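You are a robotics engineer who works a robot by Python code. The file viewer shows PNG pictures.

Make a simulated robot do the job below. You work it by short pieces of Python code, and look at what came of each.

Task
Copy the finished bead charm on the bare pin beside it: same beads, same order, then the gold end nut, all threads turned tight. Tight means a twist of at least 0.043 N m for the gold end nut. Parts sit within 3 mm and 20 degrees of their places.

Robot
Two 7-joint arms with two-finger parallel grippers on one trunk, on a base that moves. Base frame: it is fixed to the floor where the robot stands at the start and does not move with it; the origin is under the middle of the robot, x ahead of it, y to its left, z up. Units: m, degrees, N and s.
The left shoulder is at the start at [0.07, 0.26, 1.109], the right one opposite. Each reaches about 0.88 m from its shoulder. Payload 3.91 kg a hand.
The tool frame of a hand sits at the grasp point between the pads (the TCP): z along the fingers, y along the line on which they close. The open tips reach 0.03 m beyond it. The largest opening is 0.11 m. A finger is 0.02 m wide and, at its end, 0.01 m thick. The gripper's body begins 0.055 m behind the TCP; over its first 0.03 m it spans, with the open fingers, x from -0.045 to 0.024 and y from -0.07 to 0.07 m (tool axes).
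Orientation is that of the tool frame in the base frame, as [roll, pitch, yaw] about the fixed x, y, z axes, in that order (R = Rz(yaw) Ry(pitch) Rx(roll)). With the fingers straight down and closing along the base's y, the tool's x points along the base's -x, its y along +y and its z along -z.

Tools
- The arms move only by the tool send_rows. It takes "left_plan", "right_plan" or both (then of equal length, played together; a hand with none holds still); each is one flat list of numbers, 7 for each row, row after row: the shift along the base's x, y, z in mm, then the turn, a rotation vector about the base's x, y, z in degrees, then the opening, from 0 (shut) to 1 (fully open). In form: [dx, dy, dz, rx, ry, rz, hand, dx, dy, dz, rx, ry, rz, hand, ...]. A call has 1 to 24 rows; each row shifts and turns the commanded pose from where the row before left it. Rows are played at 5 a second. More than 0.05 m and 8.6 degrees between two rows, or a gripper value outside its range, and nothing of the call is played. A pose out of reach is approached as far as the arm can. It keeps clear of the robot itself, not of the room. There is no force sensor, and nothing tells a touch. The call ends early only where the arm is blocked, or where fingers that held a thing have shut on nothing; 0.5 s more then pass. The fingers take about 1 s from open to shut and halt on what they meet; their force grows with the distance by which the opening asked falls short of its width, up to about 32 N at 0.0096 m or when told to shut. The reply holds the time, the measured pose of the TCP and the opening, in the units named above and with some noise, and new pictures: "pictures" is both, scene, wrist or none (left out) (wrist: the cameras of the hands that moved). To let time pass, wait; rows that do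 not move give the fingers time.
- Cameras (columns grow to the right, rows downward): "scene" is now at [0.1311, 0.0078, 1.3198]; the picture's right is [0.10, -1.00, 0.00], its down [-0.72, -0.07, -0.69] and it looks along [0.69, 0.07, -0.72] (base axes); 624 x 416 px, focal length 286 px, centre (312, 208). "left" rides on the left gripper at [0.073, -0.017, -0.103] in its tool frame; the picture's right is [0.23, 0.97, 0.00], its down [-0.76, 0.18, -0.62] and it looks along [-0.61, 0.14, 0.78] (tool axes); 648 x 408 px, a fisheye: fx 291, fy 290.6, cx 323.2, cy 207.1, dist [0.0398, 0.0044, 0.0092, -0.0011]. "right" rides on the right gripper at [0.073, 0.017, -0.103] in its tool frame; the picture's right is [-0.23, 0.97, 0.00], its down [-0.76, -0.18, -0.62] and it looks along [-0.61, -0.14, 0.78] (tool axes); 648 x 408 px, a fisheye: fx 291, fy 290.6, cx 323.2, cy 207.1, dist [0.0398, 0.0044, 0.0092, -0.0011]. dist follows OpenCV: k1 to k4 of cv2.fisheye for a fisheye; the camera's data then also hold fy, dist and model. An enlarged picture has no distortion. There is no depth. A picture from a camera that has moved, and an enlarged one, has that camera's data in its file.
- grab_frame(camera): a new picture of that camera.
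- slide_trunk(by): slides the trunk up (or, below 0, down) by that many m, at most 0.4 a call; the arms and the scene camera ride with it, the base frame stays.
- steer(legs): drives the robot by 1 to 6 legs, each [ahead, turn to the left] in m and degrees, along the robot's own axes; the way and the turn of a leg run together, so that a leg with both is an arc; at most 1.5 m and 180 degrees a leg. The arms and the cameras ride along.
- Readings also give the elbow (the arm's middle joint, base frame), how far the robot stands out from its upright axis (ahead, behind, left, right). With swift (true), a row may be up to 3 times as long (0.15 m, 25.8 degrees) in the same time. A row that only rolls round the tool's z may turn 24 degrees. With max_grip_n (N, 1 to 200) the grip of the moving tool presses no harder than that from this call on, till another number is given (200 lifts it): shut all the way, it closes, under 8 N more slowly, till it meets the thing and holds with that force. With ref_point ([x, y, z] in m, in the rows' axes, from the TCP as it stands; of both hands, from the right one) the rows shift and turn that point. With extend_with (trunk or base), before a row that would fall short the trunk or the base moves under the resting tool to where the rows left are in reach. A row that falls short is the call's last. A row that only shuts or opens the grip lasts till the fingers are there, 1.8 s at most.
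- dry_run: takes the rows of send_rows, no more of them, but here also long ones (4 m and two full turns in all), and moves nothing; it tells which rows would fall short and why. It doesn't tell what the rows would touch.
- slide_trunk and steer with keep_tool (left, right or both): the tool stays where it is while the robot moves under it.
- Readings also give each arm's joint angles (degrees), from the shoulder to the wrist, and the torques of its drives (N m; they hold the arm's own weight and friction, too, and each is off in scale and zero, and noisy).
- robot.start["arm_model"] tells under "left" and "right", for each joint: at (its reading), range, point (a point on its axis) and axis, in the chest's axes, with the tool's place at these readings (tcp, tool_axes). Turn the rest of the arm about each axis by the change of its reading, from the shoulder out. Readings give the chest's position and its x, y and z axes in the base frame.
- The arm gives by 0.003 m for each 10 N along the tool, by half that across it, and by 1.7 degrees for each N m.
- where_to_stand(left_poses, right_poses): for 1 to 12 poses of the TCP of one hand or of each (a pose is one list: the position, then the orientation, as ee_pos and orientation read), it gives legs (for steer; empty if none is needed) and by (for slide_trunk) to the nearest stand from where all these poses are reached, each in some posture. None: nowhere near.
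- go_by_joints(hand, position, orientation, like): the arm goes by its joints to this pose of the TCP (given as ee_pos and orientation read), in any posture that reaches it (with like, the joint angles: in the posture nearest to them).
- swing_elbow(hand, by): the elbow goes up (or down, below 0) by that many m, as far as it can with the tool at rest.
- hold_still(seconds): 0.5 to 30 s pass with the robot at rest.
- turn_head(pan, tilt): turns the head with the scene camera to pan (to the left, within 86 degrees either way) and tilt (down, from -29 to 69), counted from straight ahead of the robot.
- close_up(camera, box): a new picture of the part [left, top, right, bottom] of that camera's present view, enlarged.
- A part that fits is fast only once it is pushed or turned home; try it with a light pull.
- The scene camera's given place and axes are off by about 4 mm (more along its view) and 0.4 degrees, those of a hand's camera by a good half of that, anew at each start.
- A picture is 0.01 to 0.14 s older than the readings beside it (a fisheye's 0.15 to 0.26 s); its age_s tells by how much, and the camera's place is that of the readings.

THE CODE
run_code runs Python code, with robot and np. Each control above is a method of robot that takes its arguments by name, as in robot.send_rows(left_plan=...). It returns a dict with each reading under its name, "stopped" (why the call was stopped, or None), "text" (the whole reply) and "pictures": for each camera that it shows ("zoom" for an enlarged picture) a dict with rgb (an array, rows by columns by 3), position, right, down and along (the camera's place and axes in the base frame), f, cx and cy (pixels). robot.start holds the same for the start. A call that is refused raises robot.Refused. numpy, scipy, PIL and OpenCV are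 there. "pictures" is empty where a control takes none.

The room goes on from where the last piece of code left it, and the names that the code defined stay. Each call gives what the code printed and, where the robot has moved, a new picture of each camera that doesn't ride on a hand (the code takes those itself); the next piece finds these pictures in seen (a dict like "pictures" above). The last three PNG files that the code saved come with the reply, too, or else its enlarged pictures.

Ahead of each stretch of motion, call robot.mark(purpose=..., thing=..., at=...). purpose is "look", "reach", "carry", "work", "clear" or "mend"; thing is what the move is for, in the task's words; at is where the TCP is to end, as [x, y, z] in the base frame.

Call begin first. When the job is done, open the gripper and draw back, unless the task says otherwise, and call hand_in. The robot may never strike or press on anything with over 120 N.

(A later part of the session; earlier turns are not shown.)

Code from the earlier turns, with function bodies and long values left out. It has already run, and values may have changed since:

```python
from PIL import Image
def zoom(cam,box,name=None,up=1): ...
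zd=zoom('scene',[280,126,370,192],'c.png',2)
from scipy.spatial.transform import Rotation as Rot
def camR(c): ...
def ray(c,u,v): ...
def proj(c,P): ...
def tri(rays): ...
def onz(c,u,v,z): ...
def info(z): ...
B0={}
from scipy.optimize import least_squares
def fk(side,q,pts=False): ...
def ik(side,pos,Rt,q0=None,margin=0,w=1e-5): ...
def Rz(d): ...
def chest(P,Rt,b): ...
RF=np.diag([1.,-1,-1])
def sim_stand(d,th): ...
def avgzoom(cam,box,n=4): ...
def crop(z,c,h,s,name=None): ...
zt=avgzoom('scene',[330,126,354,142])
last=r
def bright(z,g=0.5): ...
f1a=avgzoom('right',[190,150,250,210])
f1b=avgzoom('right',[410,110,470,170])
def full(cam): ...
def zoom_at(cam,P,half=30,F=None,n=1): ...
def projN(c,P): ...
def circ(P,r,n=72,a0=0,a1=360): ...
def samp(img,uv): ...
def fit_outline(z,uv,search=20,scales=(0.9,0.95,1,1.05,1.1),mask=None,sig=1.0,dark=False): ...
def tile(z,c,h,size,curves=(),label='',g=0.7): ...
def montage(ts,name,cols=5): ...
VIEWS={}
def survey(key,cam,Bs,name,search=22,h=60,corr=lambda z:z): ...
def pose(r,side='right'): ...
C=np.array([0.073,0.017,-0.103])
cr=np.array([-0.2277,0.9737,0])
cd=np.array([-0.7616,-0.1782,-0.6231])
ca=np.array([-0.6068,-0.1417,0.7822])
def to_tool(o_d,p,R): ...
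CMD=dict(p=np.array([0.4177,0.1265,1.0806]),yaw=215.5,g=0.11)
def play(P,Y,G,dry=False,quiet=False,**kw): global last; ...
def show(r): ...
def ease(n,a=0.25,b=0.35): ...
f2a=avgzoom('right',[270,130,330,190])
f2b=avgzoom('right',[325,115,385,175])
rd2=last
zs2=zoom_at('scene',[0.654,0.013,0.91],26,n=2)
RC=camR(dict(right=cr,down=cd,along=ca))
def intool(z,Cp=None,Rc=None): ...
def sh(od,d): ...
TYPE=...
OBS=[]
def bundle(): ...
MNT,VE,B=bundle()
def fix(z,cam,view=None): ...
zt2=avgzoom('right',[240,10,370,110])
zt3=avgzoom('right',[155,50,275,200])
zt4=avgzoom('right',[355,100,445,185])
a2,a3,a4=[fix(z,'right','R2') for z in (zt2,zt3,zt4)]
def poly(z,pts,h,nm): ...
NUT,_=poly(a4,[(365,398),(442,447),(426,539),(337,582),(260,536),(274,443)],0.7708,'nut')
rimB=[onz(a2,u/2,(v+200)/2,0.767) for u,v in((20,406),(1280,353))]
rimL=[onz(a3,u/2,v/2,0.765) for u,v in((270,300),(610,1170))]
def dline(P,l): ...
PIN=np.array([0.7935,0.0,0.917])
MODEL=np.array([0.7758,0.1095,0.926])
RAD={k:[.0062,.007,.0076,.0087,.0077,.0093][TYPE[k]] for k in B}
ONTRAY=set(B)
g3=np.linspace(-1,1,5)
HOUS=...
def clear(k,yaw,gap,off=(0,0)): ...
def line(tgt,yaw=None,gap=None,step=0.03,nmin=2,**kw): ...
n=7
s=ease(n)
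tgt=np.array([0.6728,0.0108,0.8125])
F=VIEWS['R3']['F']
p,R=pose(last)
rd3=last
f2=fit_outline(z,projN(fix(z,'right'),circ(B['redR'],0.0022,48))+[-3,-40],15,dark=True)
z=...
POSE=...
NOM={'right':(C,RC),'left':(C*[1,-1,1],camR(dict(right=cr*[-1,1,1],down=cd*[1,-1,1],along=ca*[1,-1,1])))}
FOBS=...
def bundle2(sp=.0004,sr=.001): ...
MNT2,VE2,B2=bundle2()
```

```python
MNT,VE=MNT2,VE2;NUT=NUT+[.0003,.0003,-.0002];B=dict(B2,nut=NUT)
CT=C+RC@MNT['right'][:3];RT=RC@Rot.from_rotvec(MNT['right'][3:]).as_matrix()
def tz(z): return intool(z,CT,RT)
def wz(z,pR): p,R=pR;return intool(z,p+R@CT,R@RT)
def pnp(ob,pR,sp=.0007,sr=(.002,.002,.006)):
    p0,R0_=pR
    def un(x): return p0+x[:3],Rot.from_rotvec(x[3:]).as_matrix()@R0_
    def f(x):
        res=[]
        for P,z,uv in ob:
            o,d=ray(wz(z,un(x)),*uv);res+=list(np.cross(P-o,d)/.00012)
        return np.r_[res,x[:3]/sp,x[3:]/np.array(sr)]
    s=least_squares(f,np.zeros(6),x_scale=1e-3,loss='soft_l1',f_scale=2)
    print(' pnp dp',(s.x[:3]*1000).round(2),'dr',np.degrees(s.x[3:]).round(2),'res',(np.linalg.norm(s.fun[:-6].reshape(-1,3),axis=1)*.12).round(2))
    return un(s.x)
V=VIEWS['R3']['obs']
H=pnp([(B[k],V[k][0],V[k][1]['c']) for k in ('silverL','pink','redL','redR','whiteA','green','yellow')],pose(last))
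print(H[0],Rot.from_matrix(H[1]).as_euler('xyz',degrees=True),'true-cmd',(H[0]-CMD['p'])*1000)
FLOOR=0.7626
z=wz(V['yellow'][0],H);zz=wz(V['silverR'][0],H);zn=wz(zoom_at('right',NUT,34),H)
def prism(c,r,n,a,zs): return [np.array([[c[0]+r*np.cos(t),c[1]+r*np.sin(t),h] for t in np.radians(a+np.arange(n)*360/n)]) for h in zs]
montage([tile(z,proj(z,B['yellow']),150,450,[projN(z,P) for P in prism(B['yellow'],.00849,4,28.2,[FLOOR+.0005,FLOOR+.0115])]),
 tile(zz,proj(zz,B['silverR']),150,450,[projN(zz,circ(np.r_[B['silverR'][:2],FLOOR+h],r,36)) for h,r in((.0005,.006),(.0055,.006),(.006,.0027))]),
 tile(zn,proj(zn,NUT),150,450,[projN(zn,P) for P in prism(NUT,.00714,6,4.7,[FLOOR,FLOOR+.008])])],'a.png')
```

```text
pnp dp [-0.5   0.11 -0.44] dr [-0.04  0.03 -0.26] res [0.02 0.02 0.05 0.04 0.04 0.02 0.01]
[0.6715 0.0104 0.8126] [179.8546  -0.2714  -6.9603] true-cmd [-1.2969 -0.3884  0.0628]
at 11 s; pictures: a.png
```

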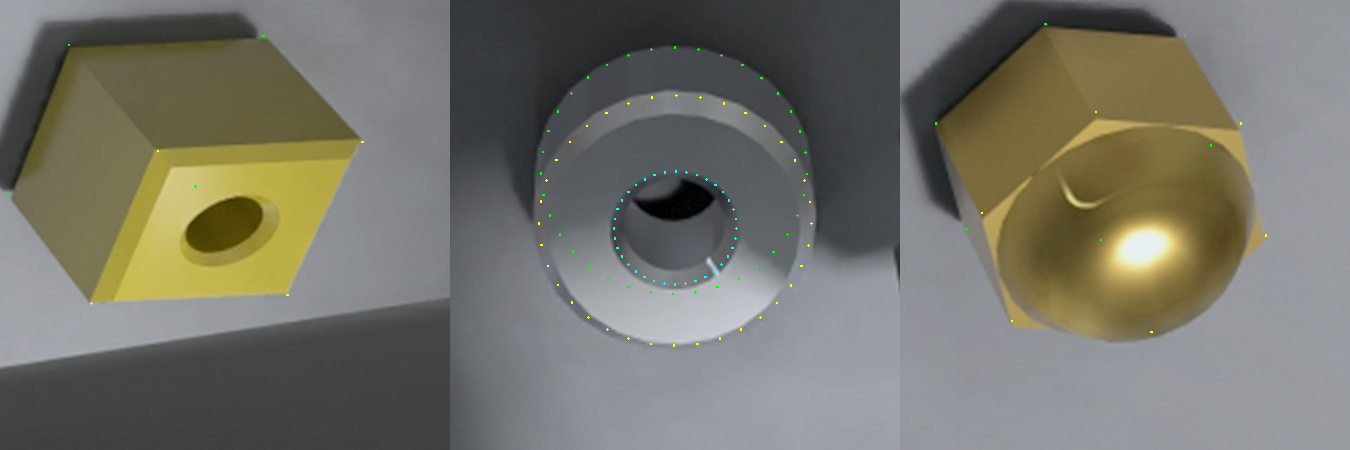

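```python
def locate(skip=(),F=None,guess=None):
    """hand pose from the holes of the beads on the tray"""
    F=F or full('right');pR=guess or pose(last);ob=[]
    for k in sorted(ONTRAY):
        if k=='nut' or k.startswith('silver') or k in skip: continue
        u,v=proj(wz(F,pR),B[k])
        if not(60<u<590 and 12<v<275-(u-135)*.16-6): continue
        z=zoom_at('right',B[k],34,wz(F,pR))
        f=fit_outline(z,projN(wz(z,pR),circ(B[k],.0022,48)),32,scales=(1.0,),dark=True)
        if f['score']>2.0: ob.append((B[k],z,f['c']))
    return pnp(ob,pR) if len(ob)>=2 else pR
def handview(name=None,curves=(),size=648):
    z=avgzoom('right',[290,130,374,214],1);t=tile(z,(324,324),324,size,[projN(tz(z),c) for c in curves])
    if name:t.save(name)
    return z,t
line([0.6735,0.0098,0.7942],nmin=4)
H=locate();print(H[0],'true-cmd',(H[0]-CMD['p'])*1000,'bead in tool',H[1].T@(B['silverR']-H[0])*1000)
handview('a.png')
z=zoom_at('scene',B['silverR'],26);bright(z,.6).resize((1248,832),Image.BICUBIC).save('b.png')
```

```text
t 11.8 pos [0.6731, 0.0085, 0.7945] err mm [-0.4 -1.3  0.3] ori [179.8, -0.2, -6.8] gap 0.0196 q [105.1, 44.9, -126.4, 102.6, -63.1, 4.8, 7.7] chest z 1.1078 stopped None
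 pnp dp [0.05 0.04 1.87] dr [-0.01  0.01 -0.22] res [0.02 0.02 0.01 0.02]
[0.6731 0.0085 0.7964] true-cmd [-0.3512 -1.2613  2.1743] bead in tool [-1.1098 -1.6717 28.2169]
at 12 s; pictures: scene, a.png, b.png
```

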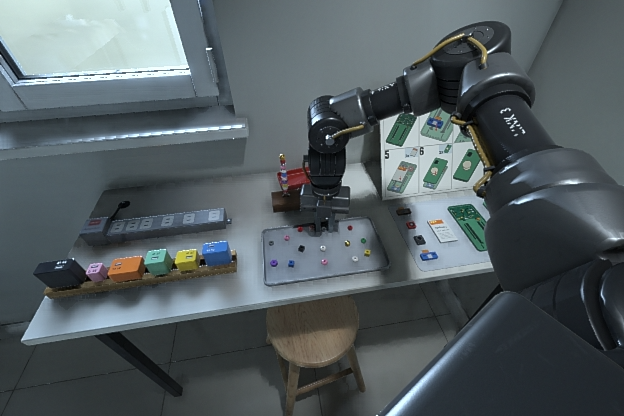

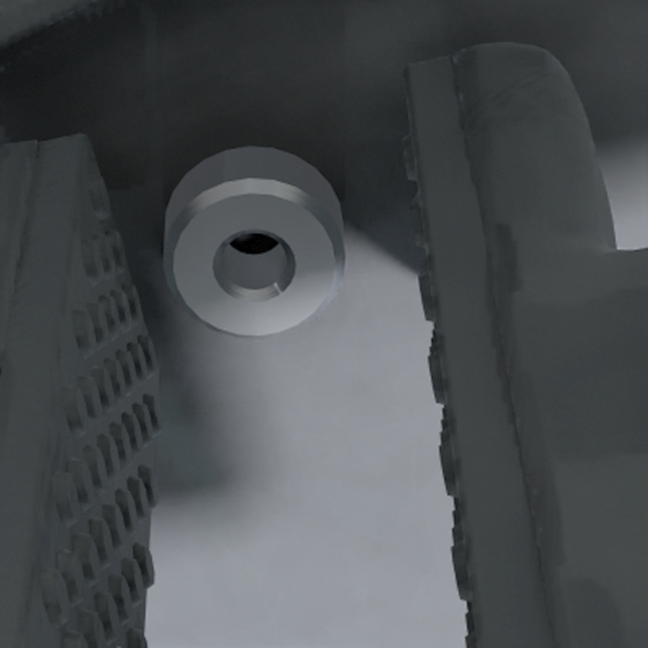

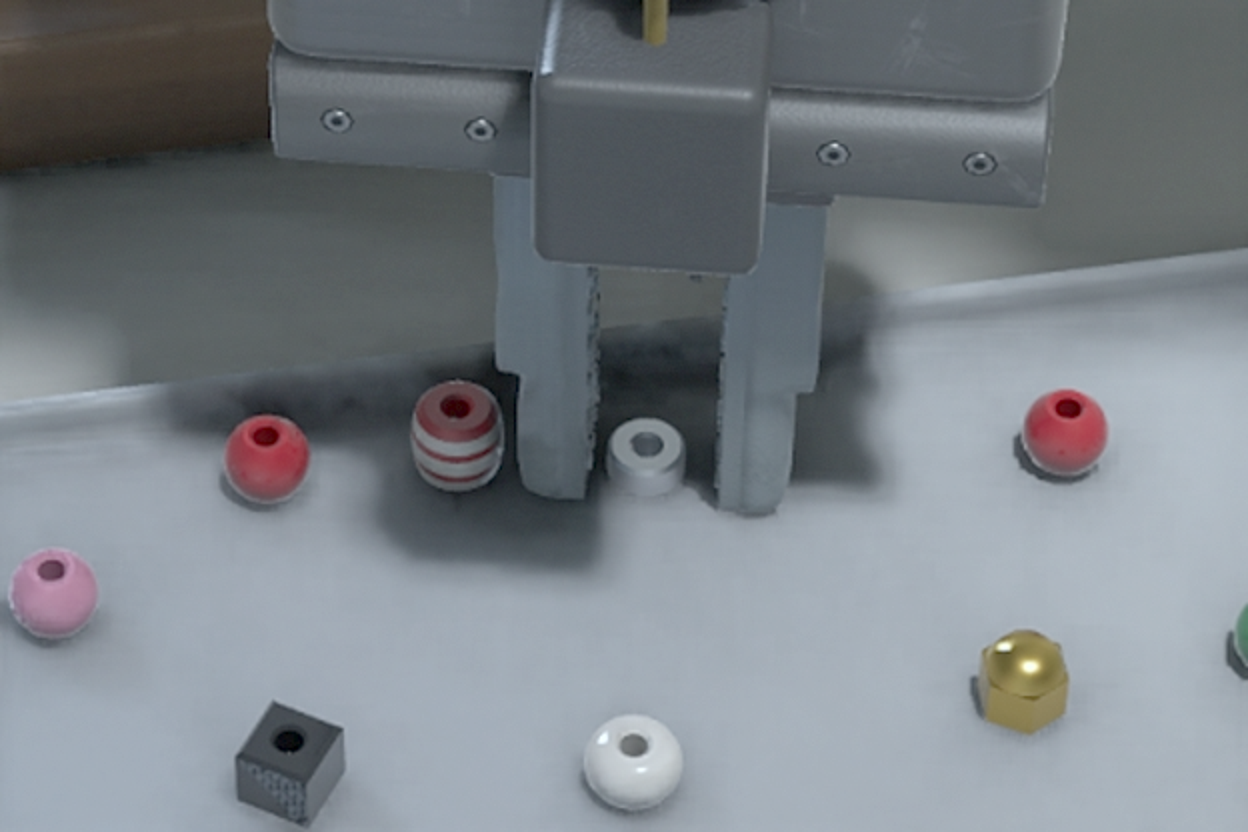

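```python
def rep(k):
    global H
    H=locate();print(H[0],'true-cmd',((H[0]-CMD['p'])*1000).round(2),'bead in tool',(H[1].T@(B[k]-H[0])*1000).round(2))
rep('silverR');print(full('right')['age_s'])
last=robot.hold_still(seconds=0.5);show(last);rep('silverR')
```

```text
pnp dp [0.05 0.04 1.87] dr [-0.    0.01 -0.22] res [0.02 0.02 0.01 0.02]
[0.6731 0.0085 0.7964] true-cmd [-0.35 -1.26  2.17] bead in tool [-1.11 -1.67 28.22]
0.219
t 12.3 pos [0.6729, 0.0086, 0.7945] err mm [-0.6 -1.2  0.3] ori [179.9, -0.3, -6.7] gap 0.0196 q [105.1, 44.9, -126.4, 102.6, -63.1, 4.8, 7.7] chest z 1.1078 stopped None
 pnp dp [0.5  0.08 0.01] dr [-0.03  0.01 -0.29] res [0.03 0.04 0.03 0.03]
[0.6734 0.0087 0.7945] true-cmd [-0.1  -1.12  0.31] bead in tool [-1.38 -1.45 26.35]
at 12 s; pictures: scene, 169_zoom.png, 170_zoom.png, 171_zoom.png
```

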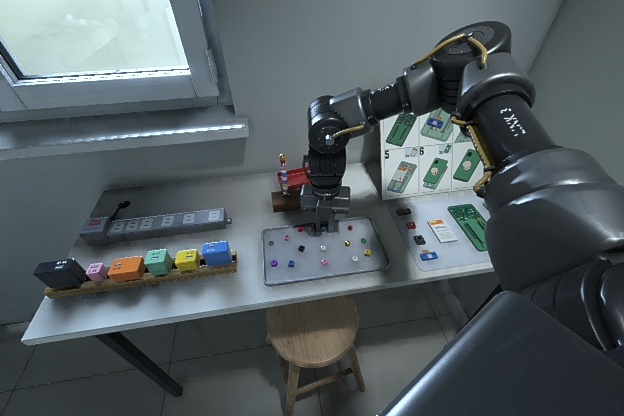

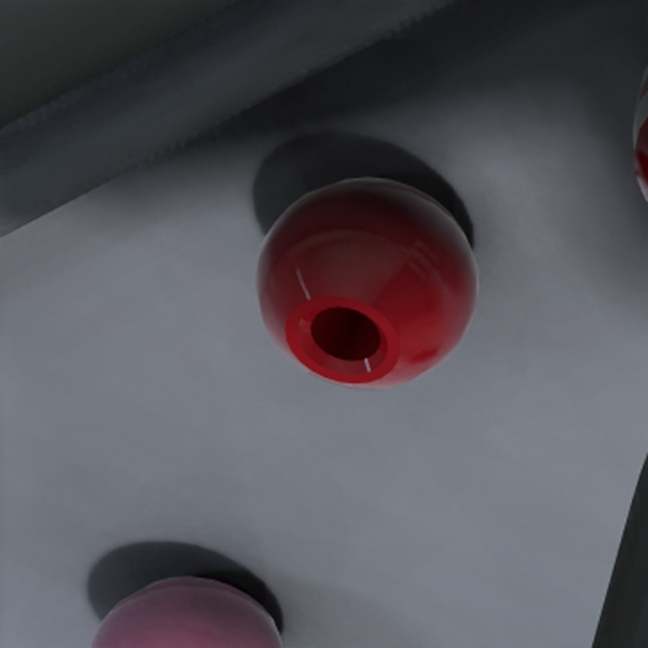

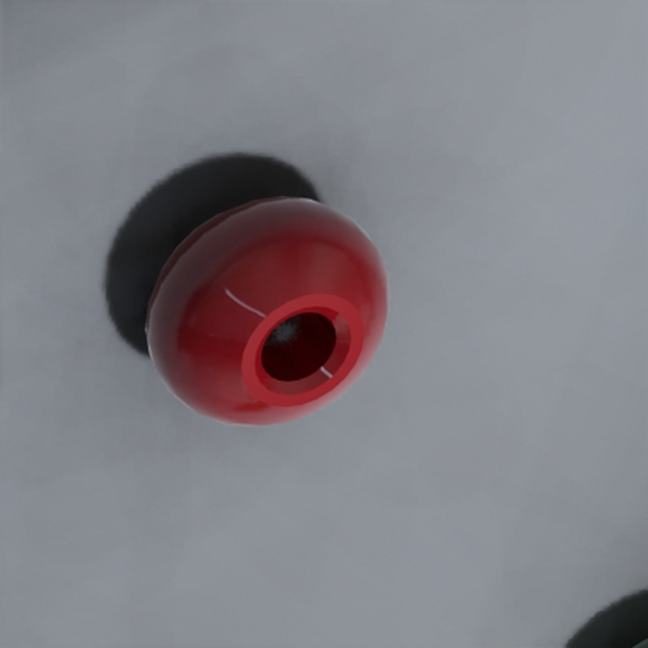

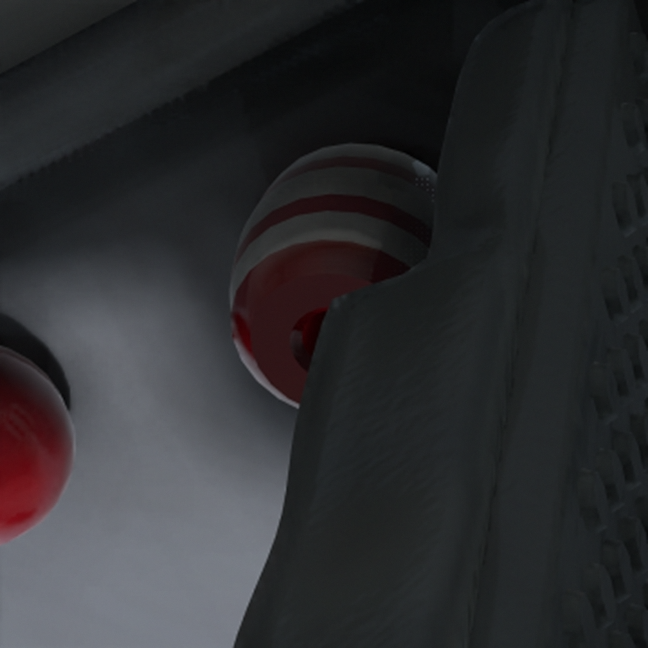

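```python
def settle():
    global last
    last=robot.hold_still(seconds=0.5);show(last)
p=CMD['p']+[-.0012,.0013,-.0003]
play([p,p],[CMD['yaw']]*2,[0,0],max_grip_n=7)
settle();rep('silverR')
z,t=handview()
f=fit_outline(z,projN(tz(z),circ([0,0,0.0256],.0027,48)),40);print(f['s'],f['score'])
ztop=(H[1].T@(np.r_[B['silverR'][:2],FLOOR+.006]-H[0]))[2]
HB=onz(tz(z),*f['c'],ztop);print('top centre in tool',HB*1000)
tile(z,(324,324),324,648,[f['uv'],projN(tz(z),circ(HB+[0,0,.0055],.0062))]).save('a.png');zgrip=z
```

```text
t 13.0 pos [0.671, 0.0114, 0.7936] err mm [-1.3  0.3 -0.3] ori [179.8, -0.3, -6.7] gap 0.012 q [104.9, 44.7, -126.2, 102.7, -63.0, 4.6, 8.1] chest z 1.1078 stopped None
t 13.5 pos [0.6713, 0.0112, 0.7936] err mm [-1.   0.1 -0.3] ori [179.9, -0.2, -6.7] gap 0.0124 q [104.9, 44.7, -126.2, 102.6, -63.0, 4.7, 8.0] chest z 1.1078 stopped None
 pnp dp [ 0.88 -0.65  0.22] dr [-0.03  0.   -0.25] res [0.02 0.02 0.02 0.01]
[0.6722 0.0105 0.7938] true-cmd [-0.12 -0.55 -0.08] bead in tool [ 0.1   0.25 25.67]
1.0494158307912076 1.4010417446477128
top centre in tool [ 0.0759 -0.0659 25.2183]
at 14 s; pictures: scene, a.png
```

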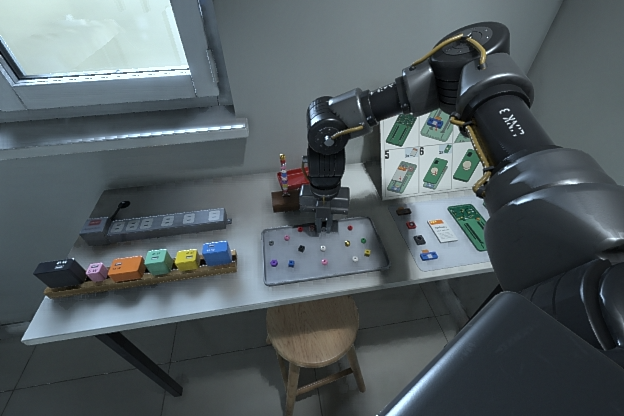

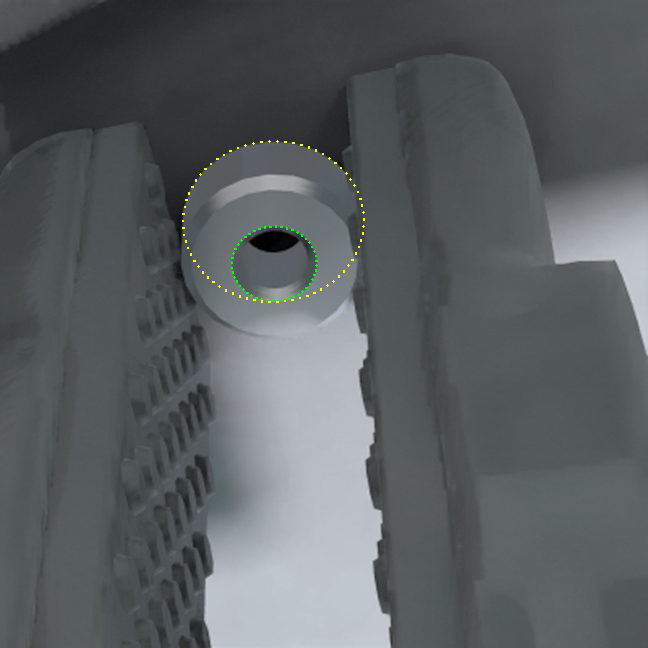

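```python
def bez(ctrl,n,a=0.25,b=0.35):
    from math import comb
    ctrl=np.array(ctrl,float);m=len(ctrl)-1;t=np.linspace(0,1,400)[:,None]
    Q=sum(comb(m,i)*t**i*(1-t)**(m-i)*ctrl[i] for i in range(m+1))
    L=np.r_[0,np.cumsum(np.linalg.norm(np.diff(Q,axis=0),axis=1))];s=ease(n,a,b)
    return np.c_[[np.interp(s*L[-1],L,Q[:,j]) for j in range(3)]].T,s
p=CMD['p'];tgt=np.array([0.742,0.004,0.960])
P,s=bez([p,p+[0,0,.08],[p[0],p[1],0.955],tgt],10)
robot.mark(purpose='carry',thing='first silver bead',at=[0.7935,0.0,0.90])
play(P,[-7]*10,[0]*10);settle()
H4=locate();F=full('right');Image.fromarray(F['rgb']).resize((1296,816),Image.LANCZOS).save('a.png');print(H4[0],(H4[0]-CMD['p'])*1000)
zp4=zoom_at('right',PIN-[0,0,.03],34,wz(F,H4));bright(zp4,.7).resize((1296,1296),Image.BICUBIC).save('b.png')
```

```text
t 15.9 pos [0.7404, 0.0032, 0.9598] err mm [-1.6 -0.8 -0.2] ori [180.0, 0.3, -6.9] gap 0.0124 q [124.2, 41.0, -130.8, 87.2, -74.6, 26.1, -7.1] chest z 1.109 stopped None
t 16.4 pos [0.7404, 0.0031, 0.9598] err mm [-1.6 -0.9 -0.2] ori [-179.9, 0.3, -6.9] gap 0.0124 q [124.2, 41.0, -130.7, 87.3, -74.6, 26.0, -7.0] chest z 1.109 stopped None
 pnp dp [ 0.21 -1.55 -0.18] dr [-0.09 -0.05 -0.03] res [0.05 0.07 0.05 0.04]
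[0.7406 0.0016 0.9596] [-1.391  -2.446  -0.3762]
at 16 s; pictures: scene, a.png, b.png
```

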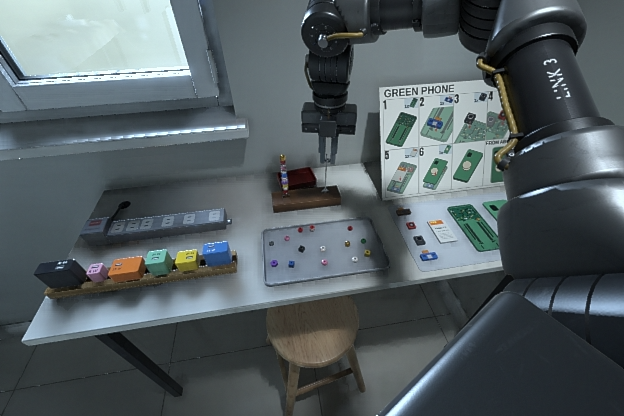

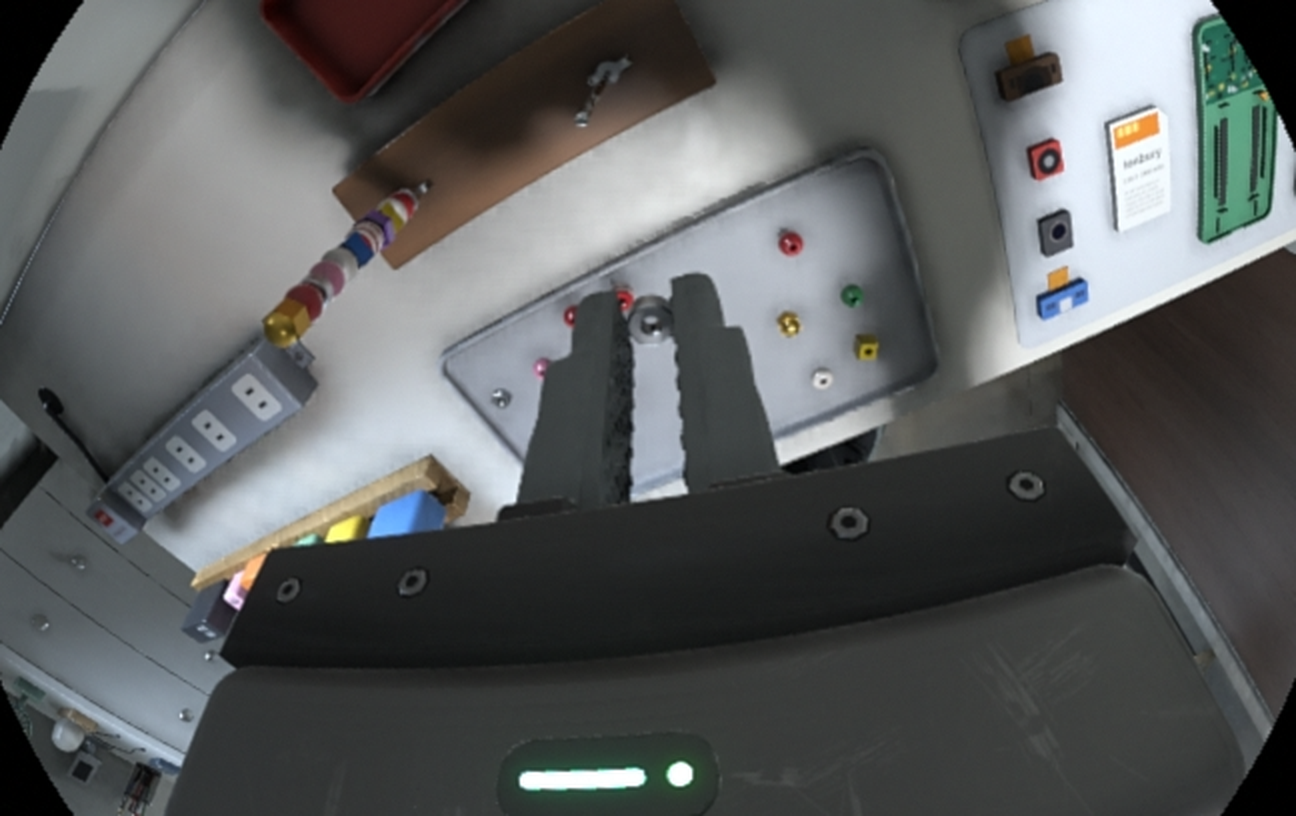

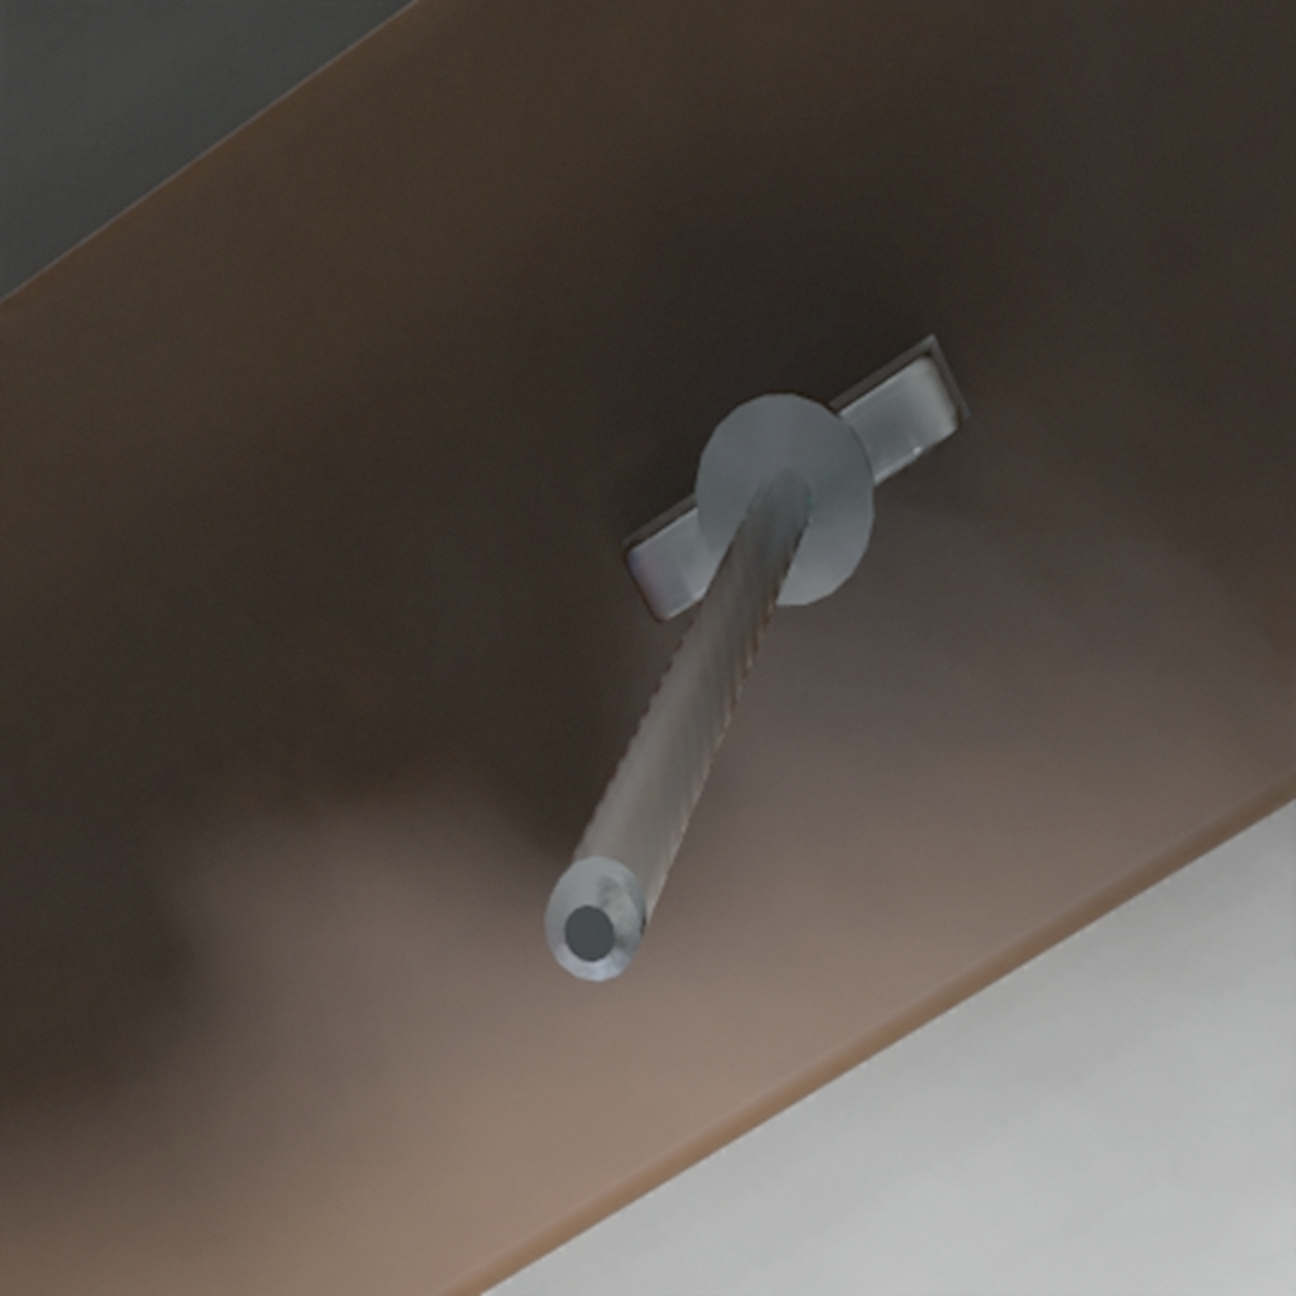

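```python
w4=wz(zp4,H4)
TIP,e=tri([ray(w4,590/2,933/2),ray(fix(zt,'scene'),275.5,199)]);print(TIP,e)
COL,e=tri([ray(w4,785/2,500/2),ray(fix(zd,'scene'),777/2,549/2),ray(fix(zs2,'scene'),658/2,404/2)]);print(COL,e)
print('tip r',np.linalg.norm(onz(w4,565/2,933/2,TIP[2])-onz(w4,615/2,933/2,TIP[2]))/2,'shaft r',np.linalg.norm(onz(w4,545/2,920/2,TIP[2])-onz(w4,648/2,920/2,TIP[2]))/2,'collar r',np.linalg.norm(onz(w4,697/2,500/2,COL[2])-onz(w4,874/2,500/2,COL[2]))/2)
zs4=zoom_at('scene',TIP,26,n=3);s4=fix(zs4,'scene')
t1=tile(zs4,proj(s4,TIP),108,648,[proj(s4,TIP)])
z,t2=handview(curves=[circ(HB,.00283),circ(HB+[0,0,.0055],.0062)]);montage([t1,t2],'a.png')
zm4=zoom_at('right',MODEL-[0,0,.03],50,wz(F,H4));bright(zm4,.7).save('b.png')
```

```text
[0.7915 0.0012 0.9171] [np.float64(0.07), np.float64(0.07)]
[0.7916 0.0014 0.7995] [np.float64(0.03), np.float64(0.35), np.float64(0.36)]
tip r 0.0007945599072527031 shaft r 0.0016338783877487347 collar r 0.004819674399730293
at 16 s; pictures: a.png, b.png
```

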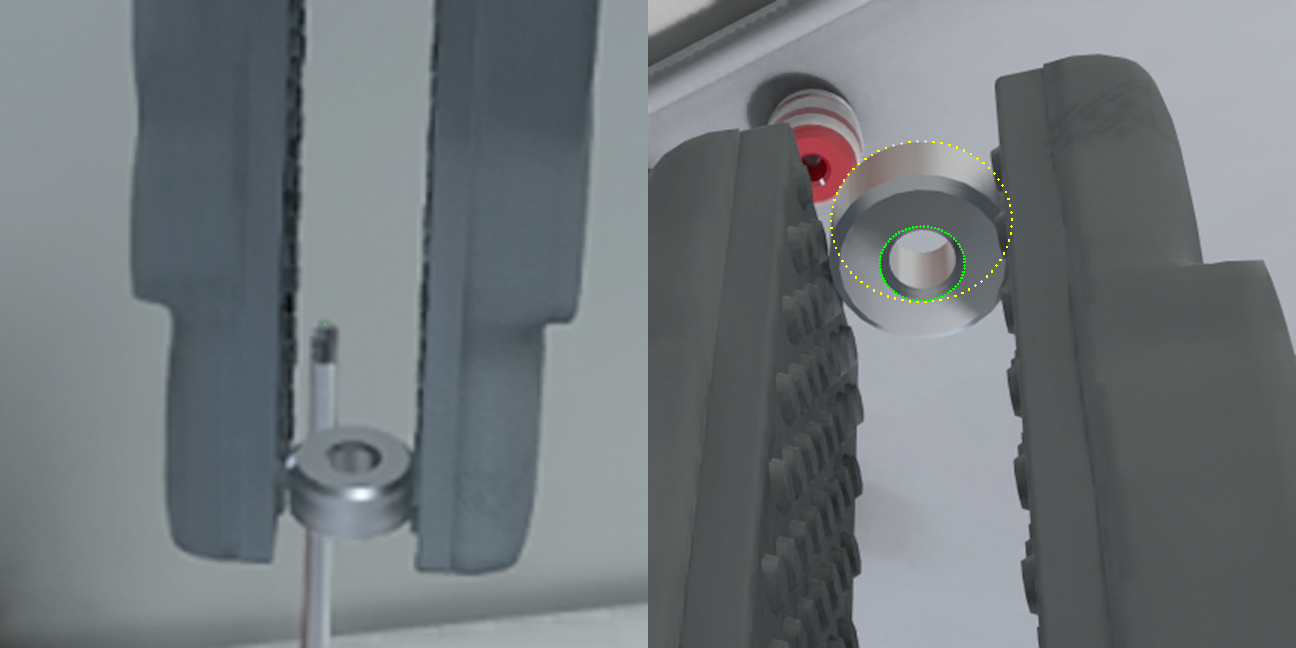

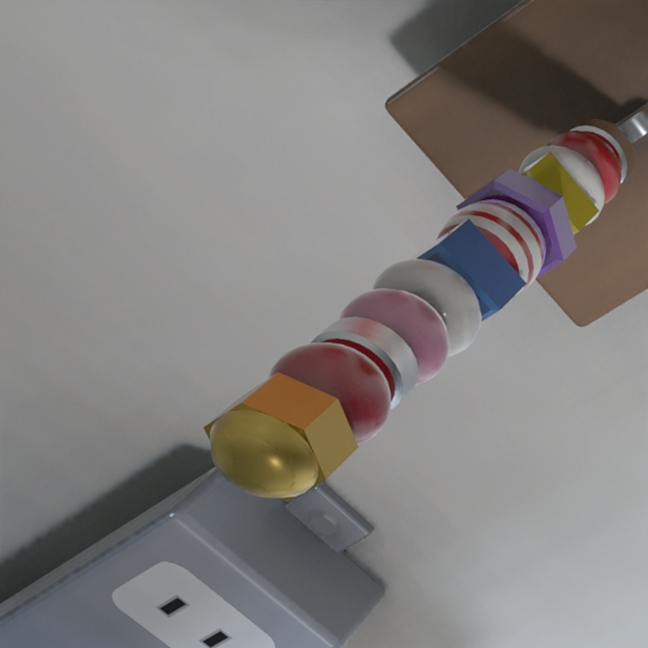

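```python
p=CMD['p'];tgt=np.array([0.7925,0.0034,0.9625])
P,s=bez([p,p+[.025,0,.012],tgt+[0,0,.016],tgt],6)
play(P,[-7]*6,[0]*6,quiet=True);settle()
def pinview(name='a.png',extra=()):
    global H,zpin,zsc
    H=locate();print(' true-cmd',((H[0]-CMD['p'])*1000).round(2))
    T=H[1].T@(TIP-H[0]);print(' tip in tool (pnp)',(T*1000).round(2))
    zpin=avgzoom('right',[290,112,360,182],1)
    sh_=[(np.r_[TIP[:2],TIP[2]-d]-H[0])@H[1] for d in np.arange(0,.06,.005)]
    t1=tile(zpin,(324,324),324,648,[projN(tz(zpin),circ(T,.0008,12)),projN(tz(zpin),circ(HB,.0028,24)),projN(tz(zpin),np.array(sh_))]+[projN(tz(zpin),c) for c in extra])
    zsc=zoom_at('scene',TIP,26,n=2);s=fix(zsc,'scene')
    t2=tile(zsc,proj(s,TIP),108,648,[proj(s,TIP),proj(s,H[0]+H[1]@HB)])
    montage([t1,t2],name);return T
T=pinview()
```

```text
t 18.5 pos [0.792, 0.0022, 0.9623] err mm [-0.5 -1.2 -0.2] ori [-179.9, 0.2, -6.9] gap 0.0124 q [120.9, 35.6, -134.9, 70.0, -74.6, 31.9, -18.9] chest z 1.109 stopped None
 pnp dp [ 1.08 -0.63  0.67] dr [-0.13  0.04 -0.09] res [0.04 0.07 0.08 0.14 0.04 0.08]
 true-cmd [ 0.58 -1.83  0.47]
 tip in tool (pnp) [-1.32  0.54 45.86]
at 19 s; pictures: scene, a.png
```

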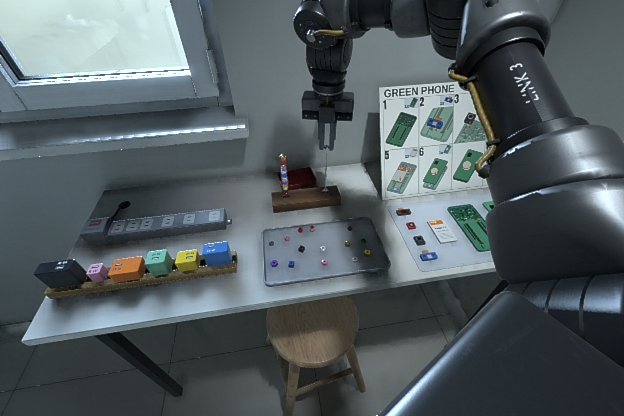

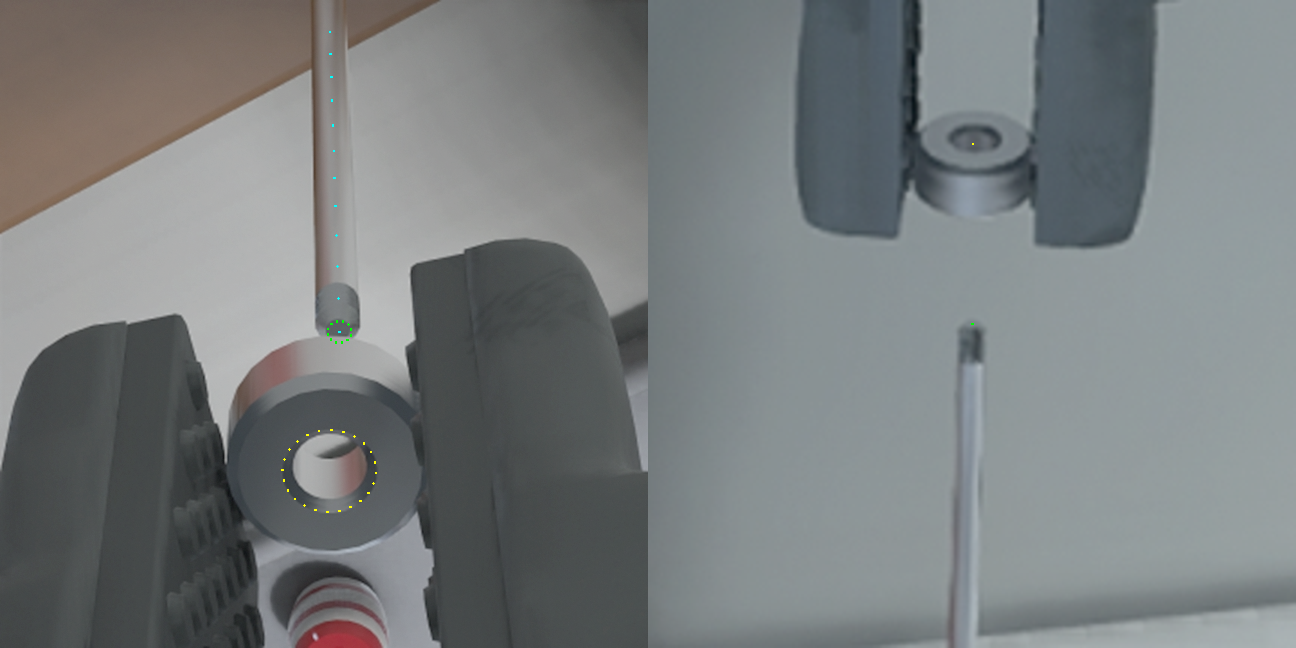

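```python
TIP=TIP+[-.0003,0,-.0005]
HGT=dict(silverL=.006,silverR=.006,pink=.012,redL=.012,redR=.012,striped=.014,yellow=.012,blue=.012,whiteA=.009,whiteB=.009,purple=.008,nut=.0087)
CUR='silverR'
def miss(): 
    d=TIP-(H[0]+H[1]@(HB+[0,0,HGT[CUR]]));print(' tip - bead bottom (world, mm)',(d*1000).round(2));return d
d=miss()
line(CMD['p']+d+[0,0,.0025],nmin=3,quiet=True);settle();T=pinview();d=miss()
```

```text
tip - bead bottom (world, mm) [ -1.82  -0.43 -15.13]
t 19.9 pos [0.7898, 0.0019, 0.9494] err mm [-0.9 -1.1 -0.5] ori [-179.9, 0.3, -6.9] gap 0.0124 q [119.8, 36.7, -134.1, 71.7, -73.6, 30.2, -17.5] chest z 1.109 stopped None
 pnp dp [ 0.67 -1.37  0.24] dr [-0.16 -0.02 -0.08] res [0.04 0.04 0.08 0.12 0.02 0.04]
 true-cmd [-0.21 -2.43 -0.23]
 tip in tool (pnp) [ 0.81 -0.77 33.01]
 tip - bead bottom (world, mm) [ 0.8   0.61 -1.8 ]
at 20 s; pictures: scene, a.png
```

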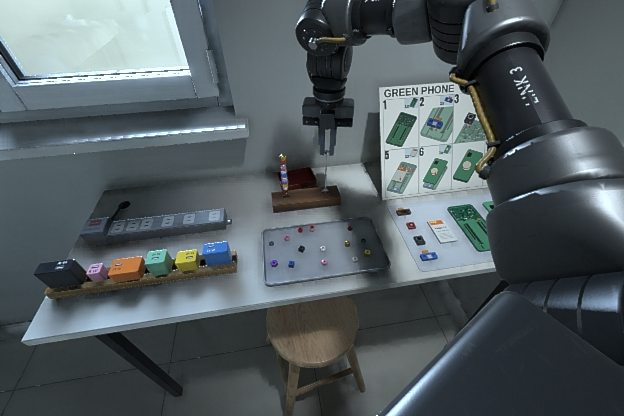

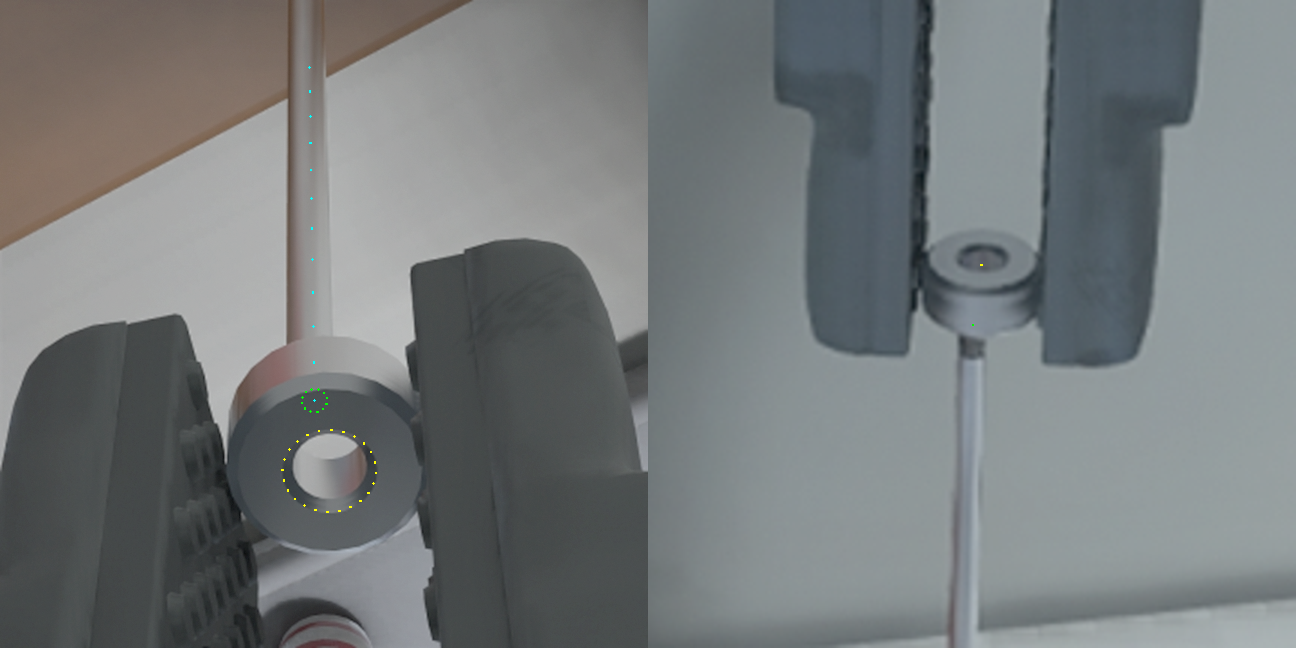

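```python
p=CMD['p']+[.0007,.0008,0]
play([p+[0,0,-d] for d in (.0005,.002,.005,.009,.012)],[-7]*5,[0]*5,quiet=True);settle();T=pinview();d=miss()
```

```text
t 21.8 pos [0.7916, 0.002, 0.9387] err mm [ 0.2 -1.8  0.8] ori [-179.9, 0.3, -6.9] gap 0.0124 q [118.5, 36.9, -133.8, 71.7, -72.6, 29.4, -17.1] chest z 1.109 stopped None
 pnp dp [ 0.12 -0.76 -0.78] dr [-0.13 -0.03 -0.1 ] res [0.04 0.06 0.06 0.1  0.03]
 true-cmd [ 0.33 -2.53  0.05]
 tip in tool (pnp) [-0.39  0.11 21.3 ]
 tip - bead bottom (world, mm) [-0.44 -0.12  9.92]
at 22 s; pictures: scene, a.png
```

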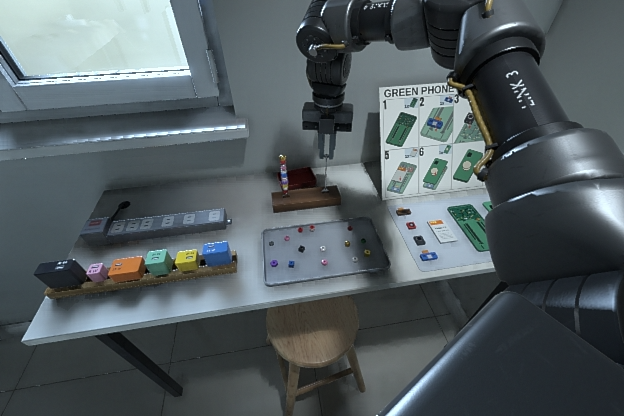

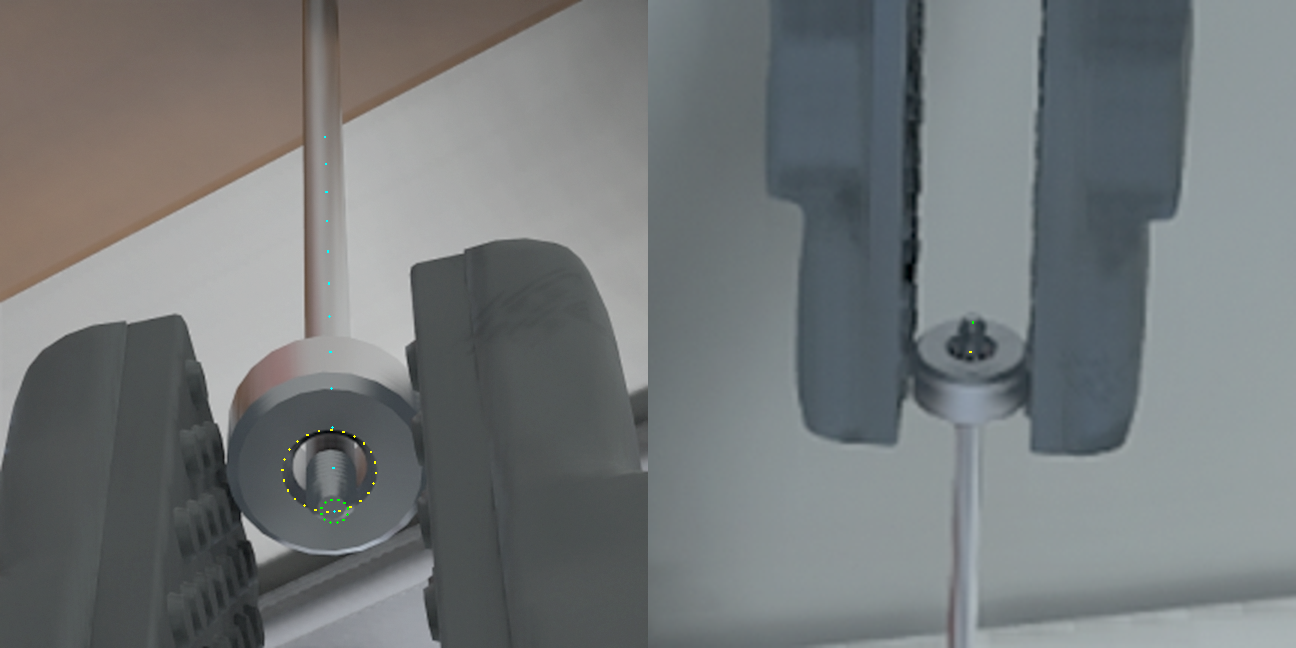

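```python
line(CMD['p']+[-.0002,0,-.055],step=0.016,quiet=True)
show(last)
robot.mark(purpose='clear',thing='first silver bead',at=list(map(float,CMD['p'])))
play([CMD['p']],[-7],[0.026],quiet=True);settle();T=pinview()
def stack(name='b.png'):
    z=avgzoom('scene',[268,143,346,199],2);bright(z,.7).resize((1248,832),Image.BICUBIC).save(name);return z
stack()
```

```text
t 23.3 pos [0.7905, 0.0025, 0.8831] err mm [-0.7 -1.3  0.2] ori [-179.9, 0.2, -6.9] gap 0.0124 q [112.0, 38.7, -130.7, 72.6, -69.6, 24.1, -15.6] chest z 1.1082 stopped None
t 24.4 pos [0.7907, 0.0027, 0.8828] err mm [-0.5 -1.1 -0.1] ori [-179.9, 0.3, -6.9] gap 0.0264 q [112.0, 38.7, -130.7, 72.5, -69.6, 24.1, -15.6] chest z 1.1082 stopped None
 true-cmd [-0.48 -1.07 -0.07]
 tip in tool (pnp) [  0.52   1.38 -33.83]
at 24 s; pictures: scene, a.png, b.png
```

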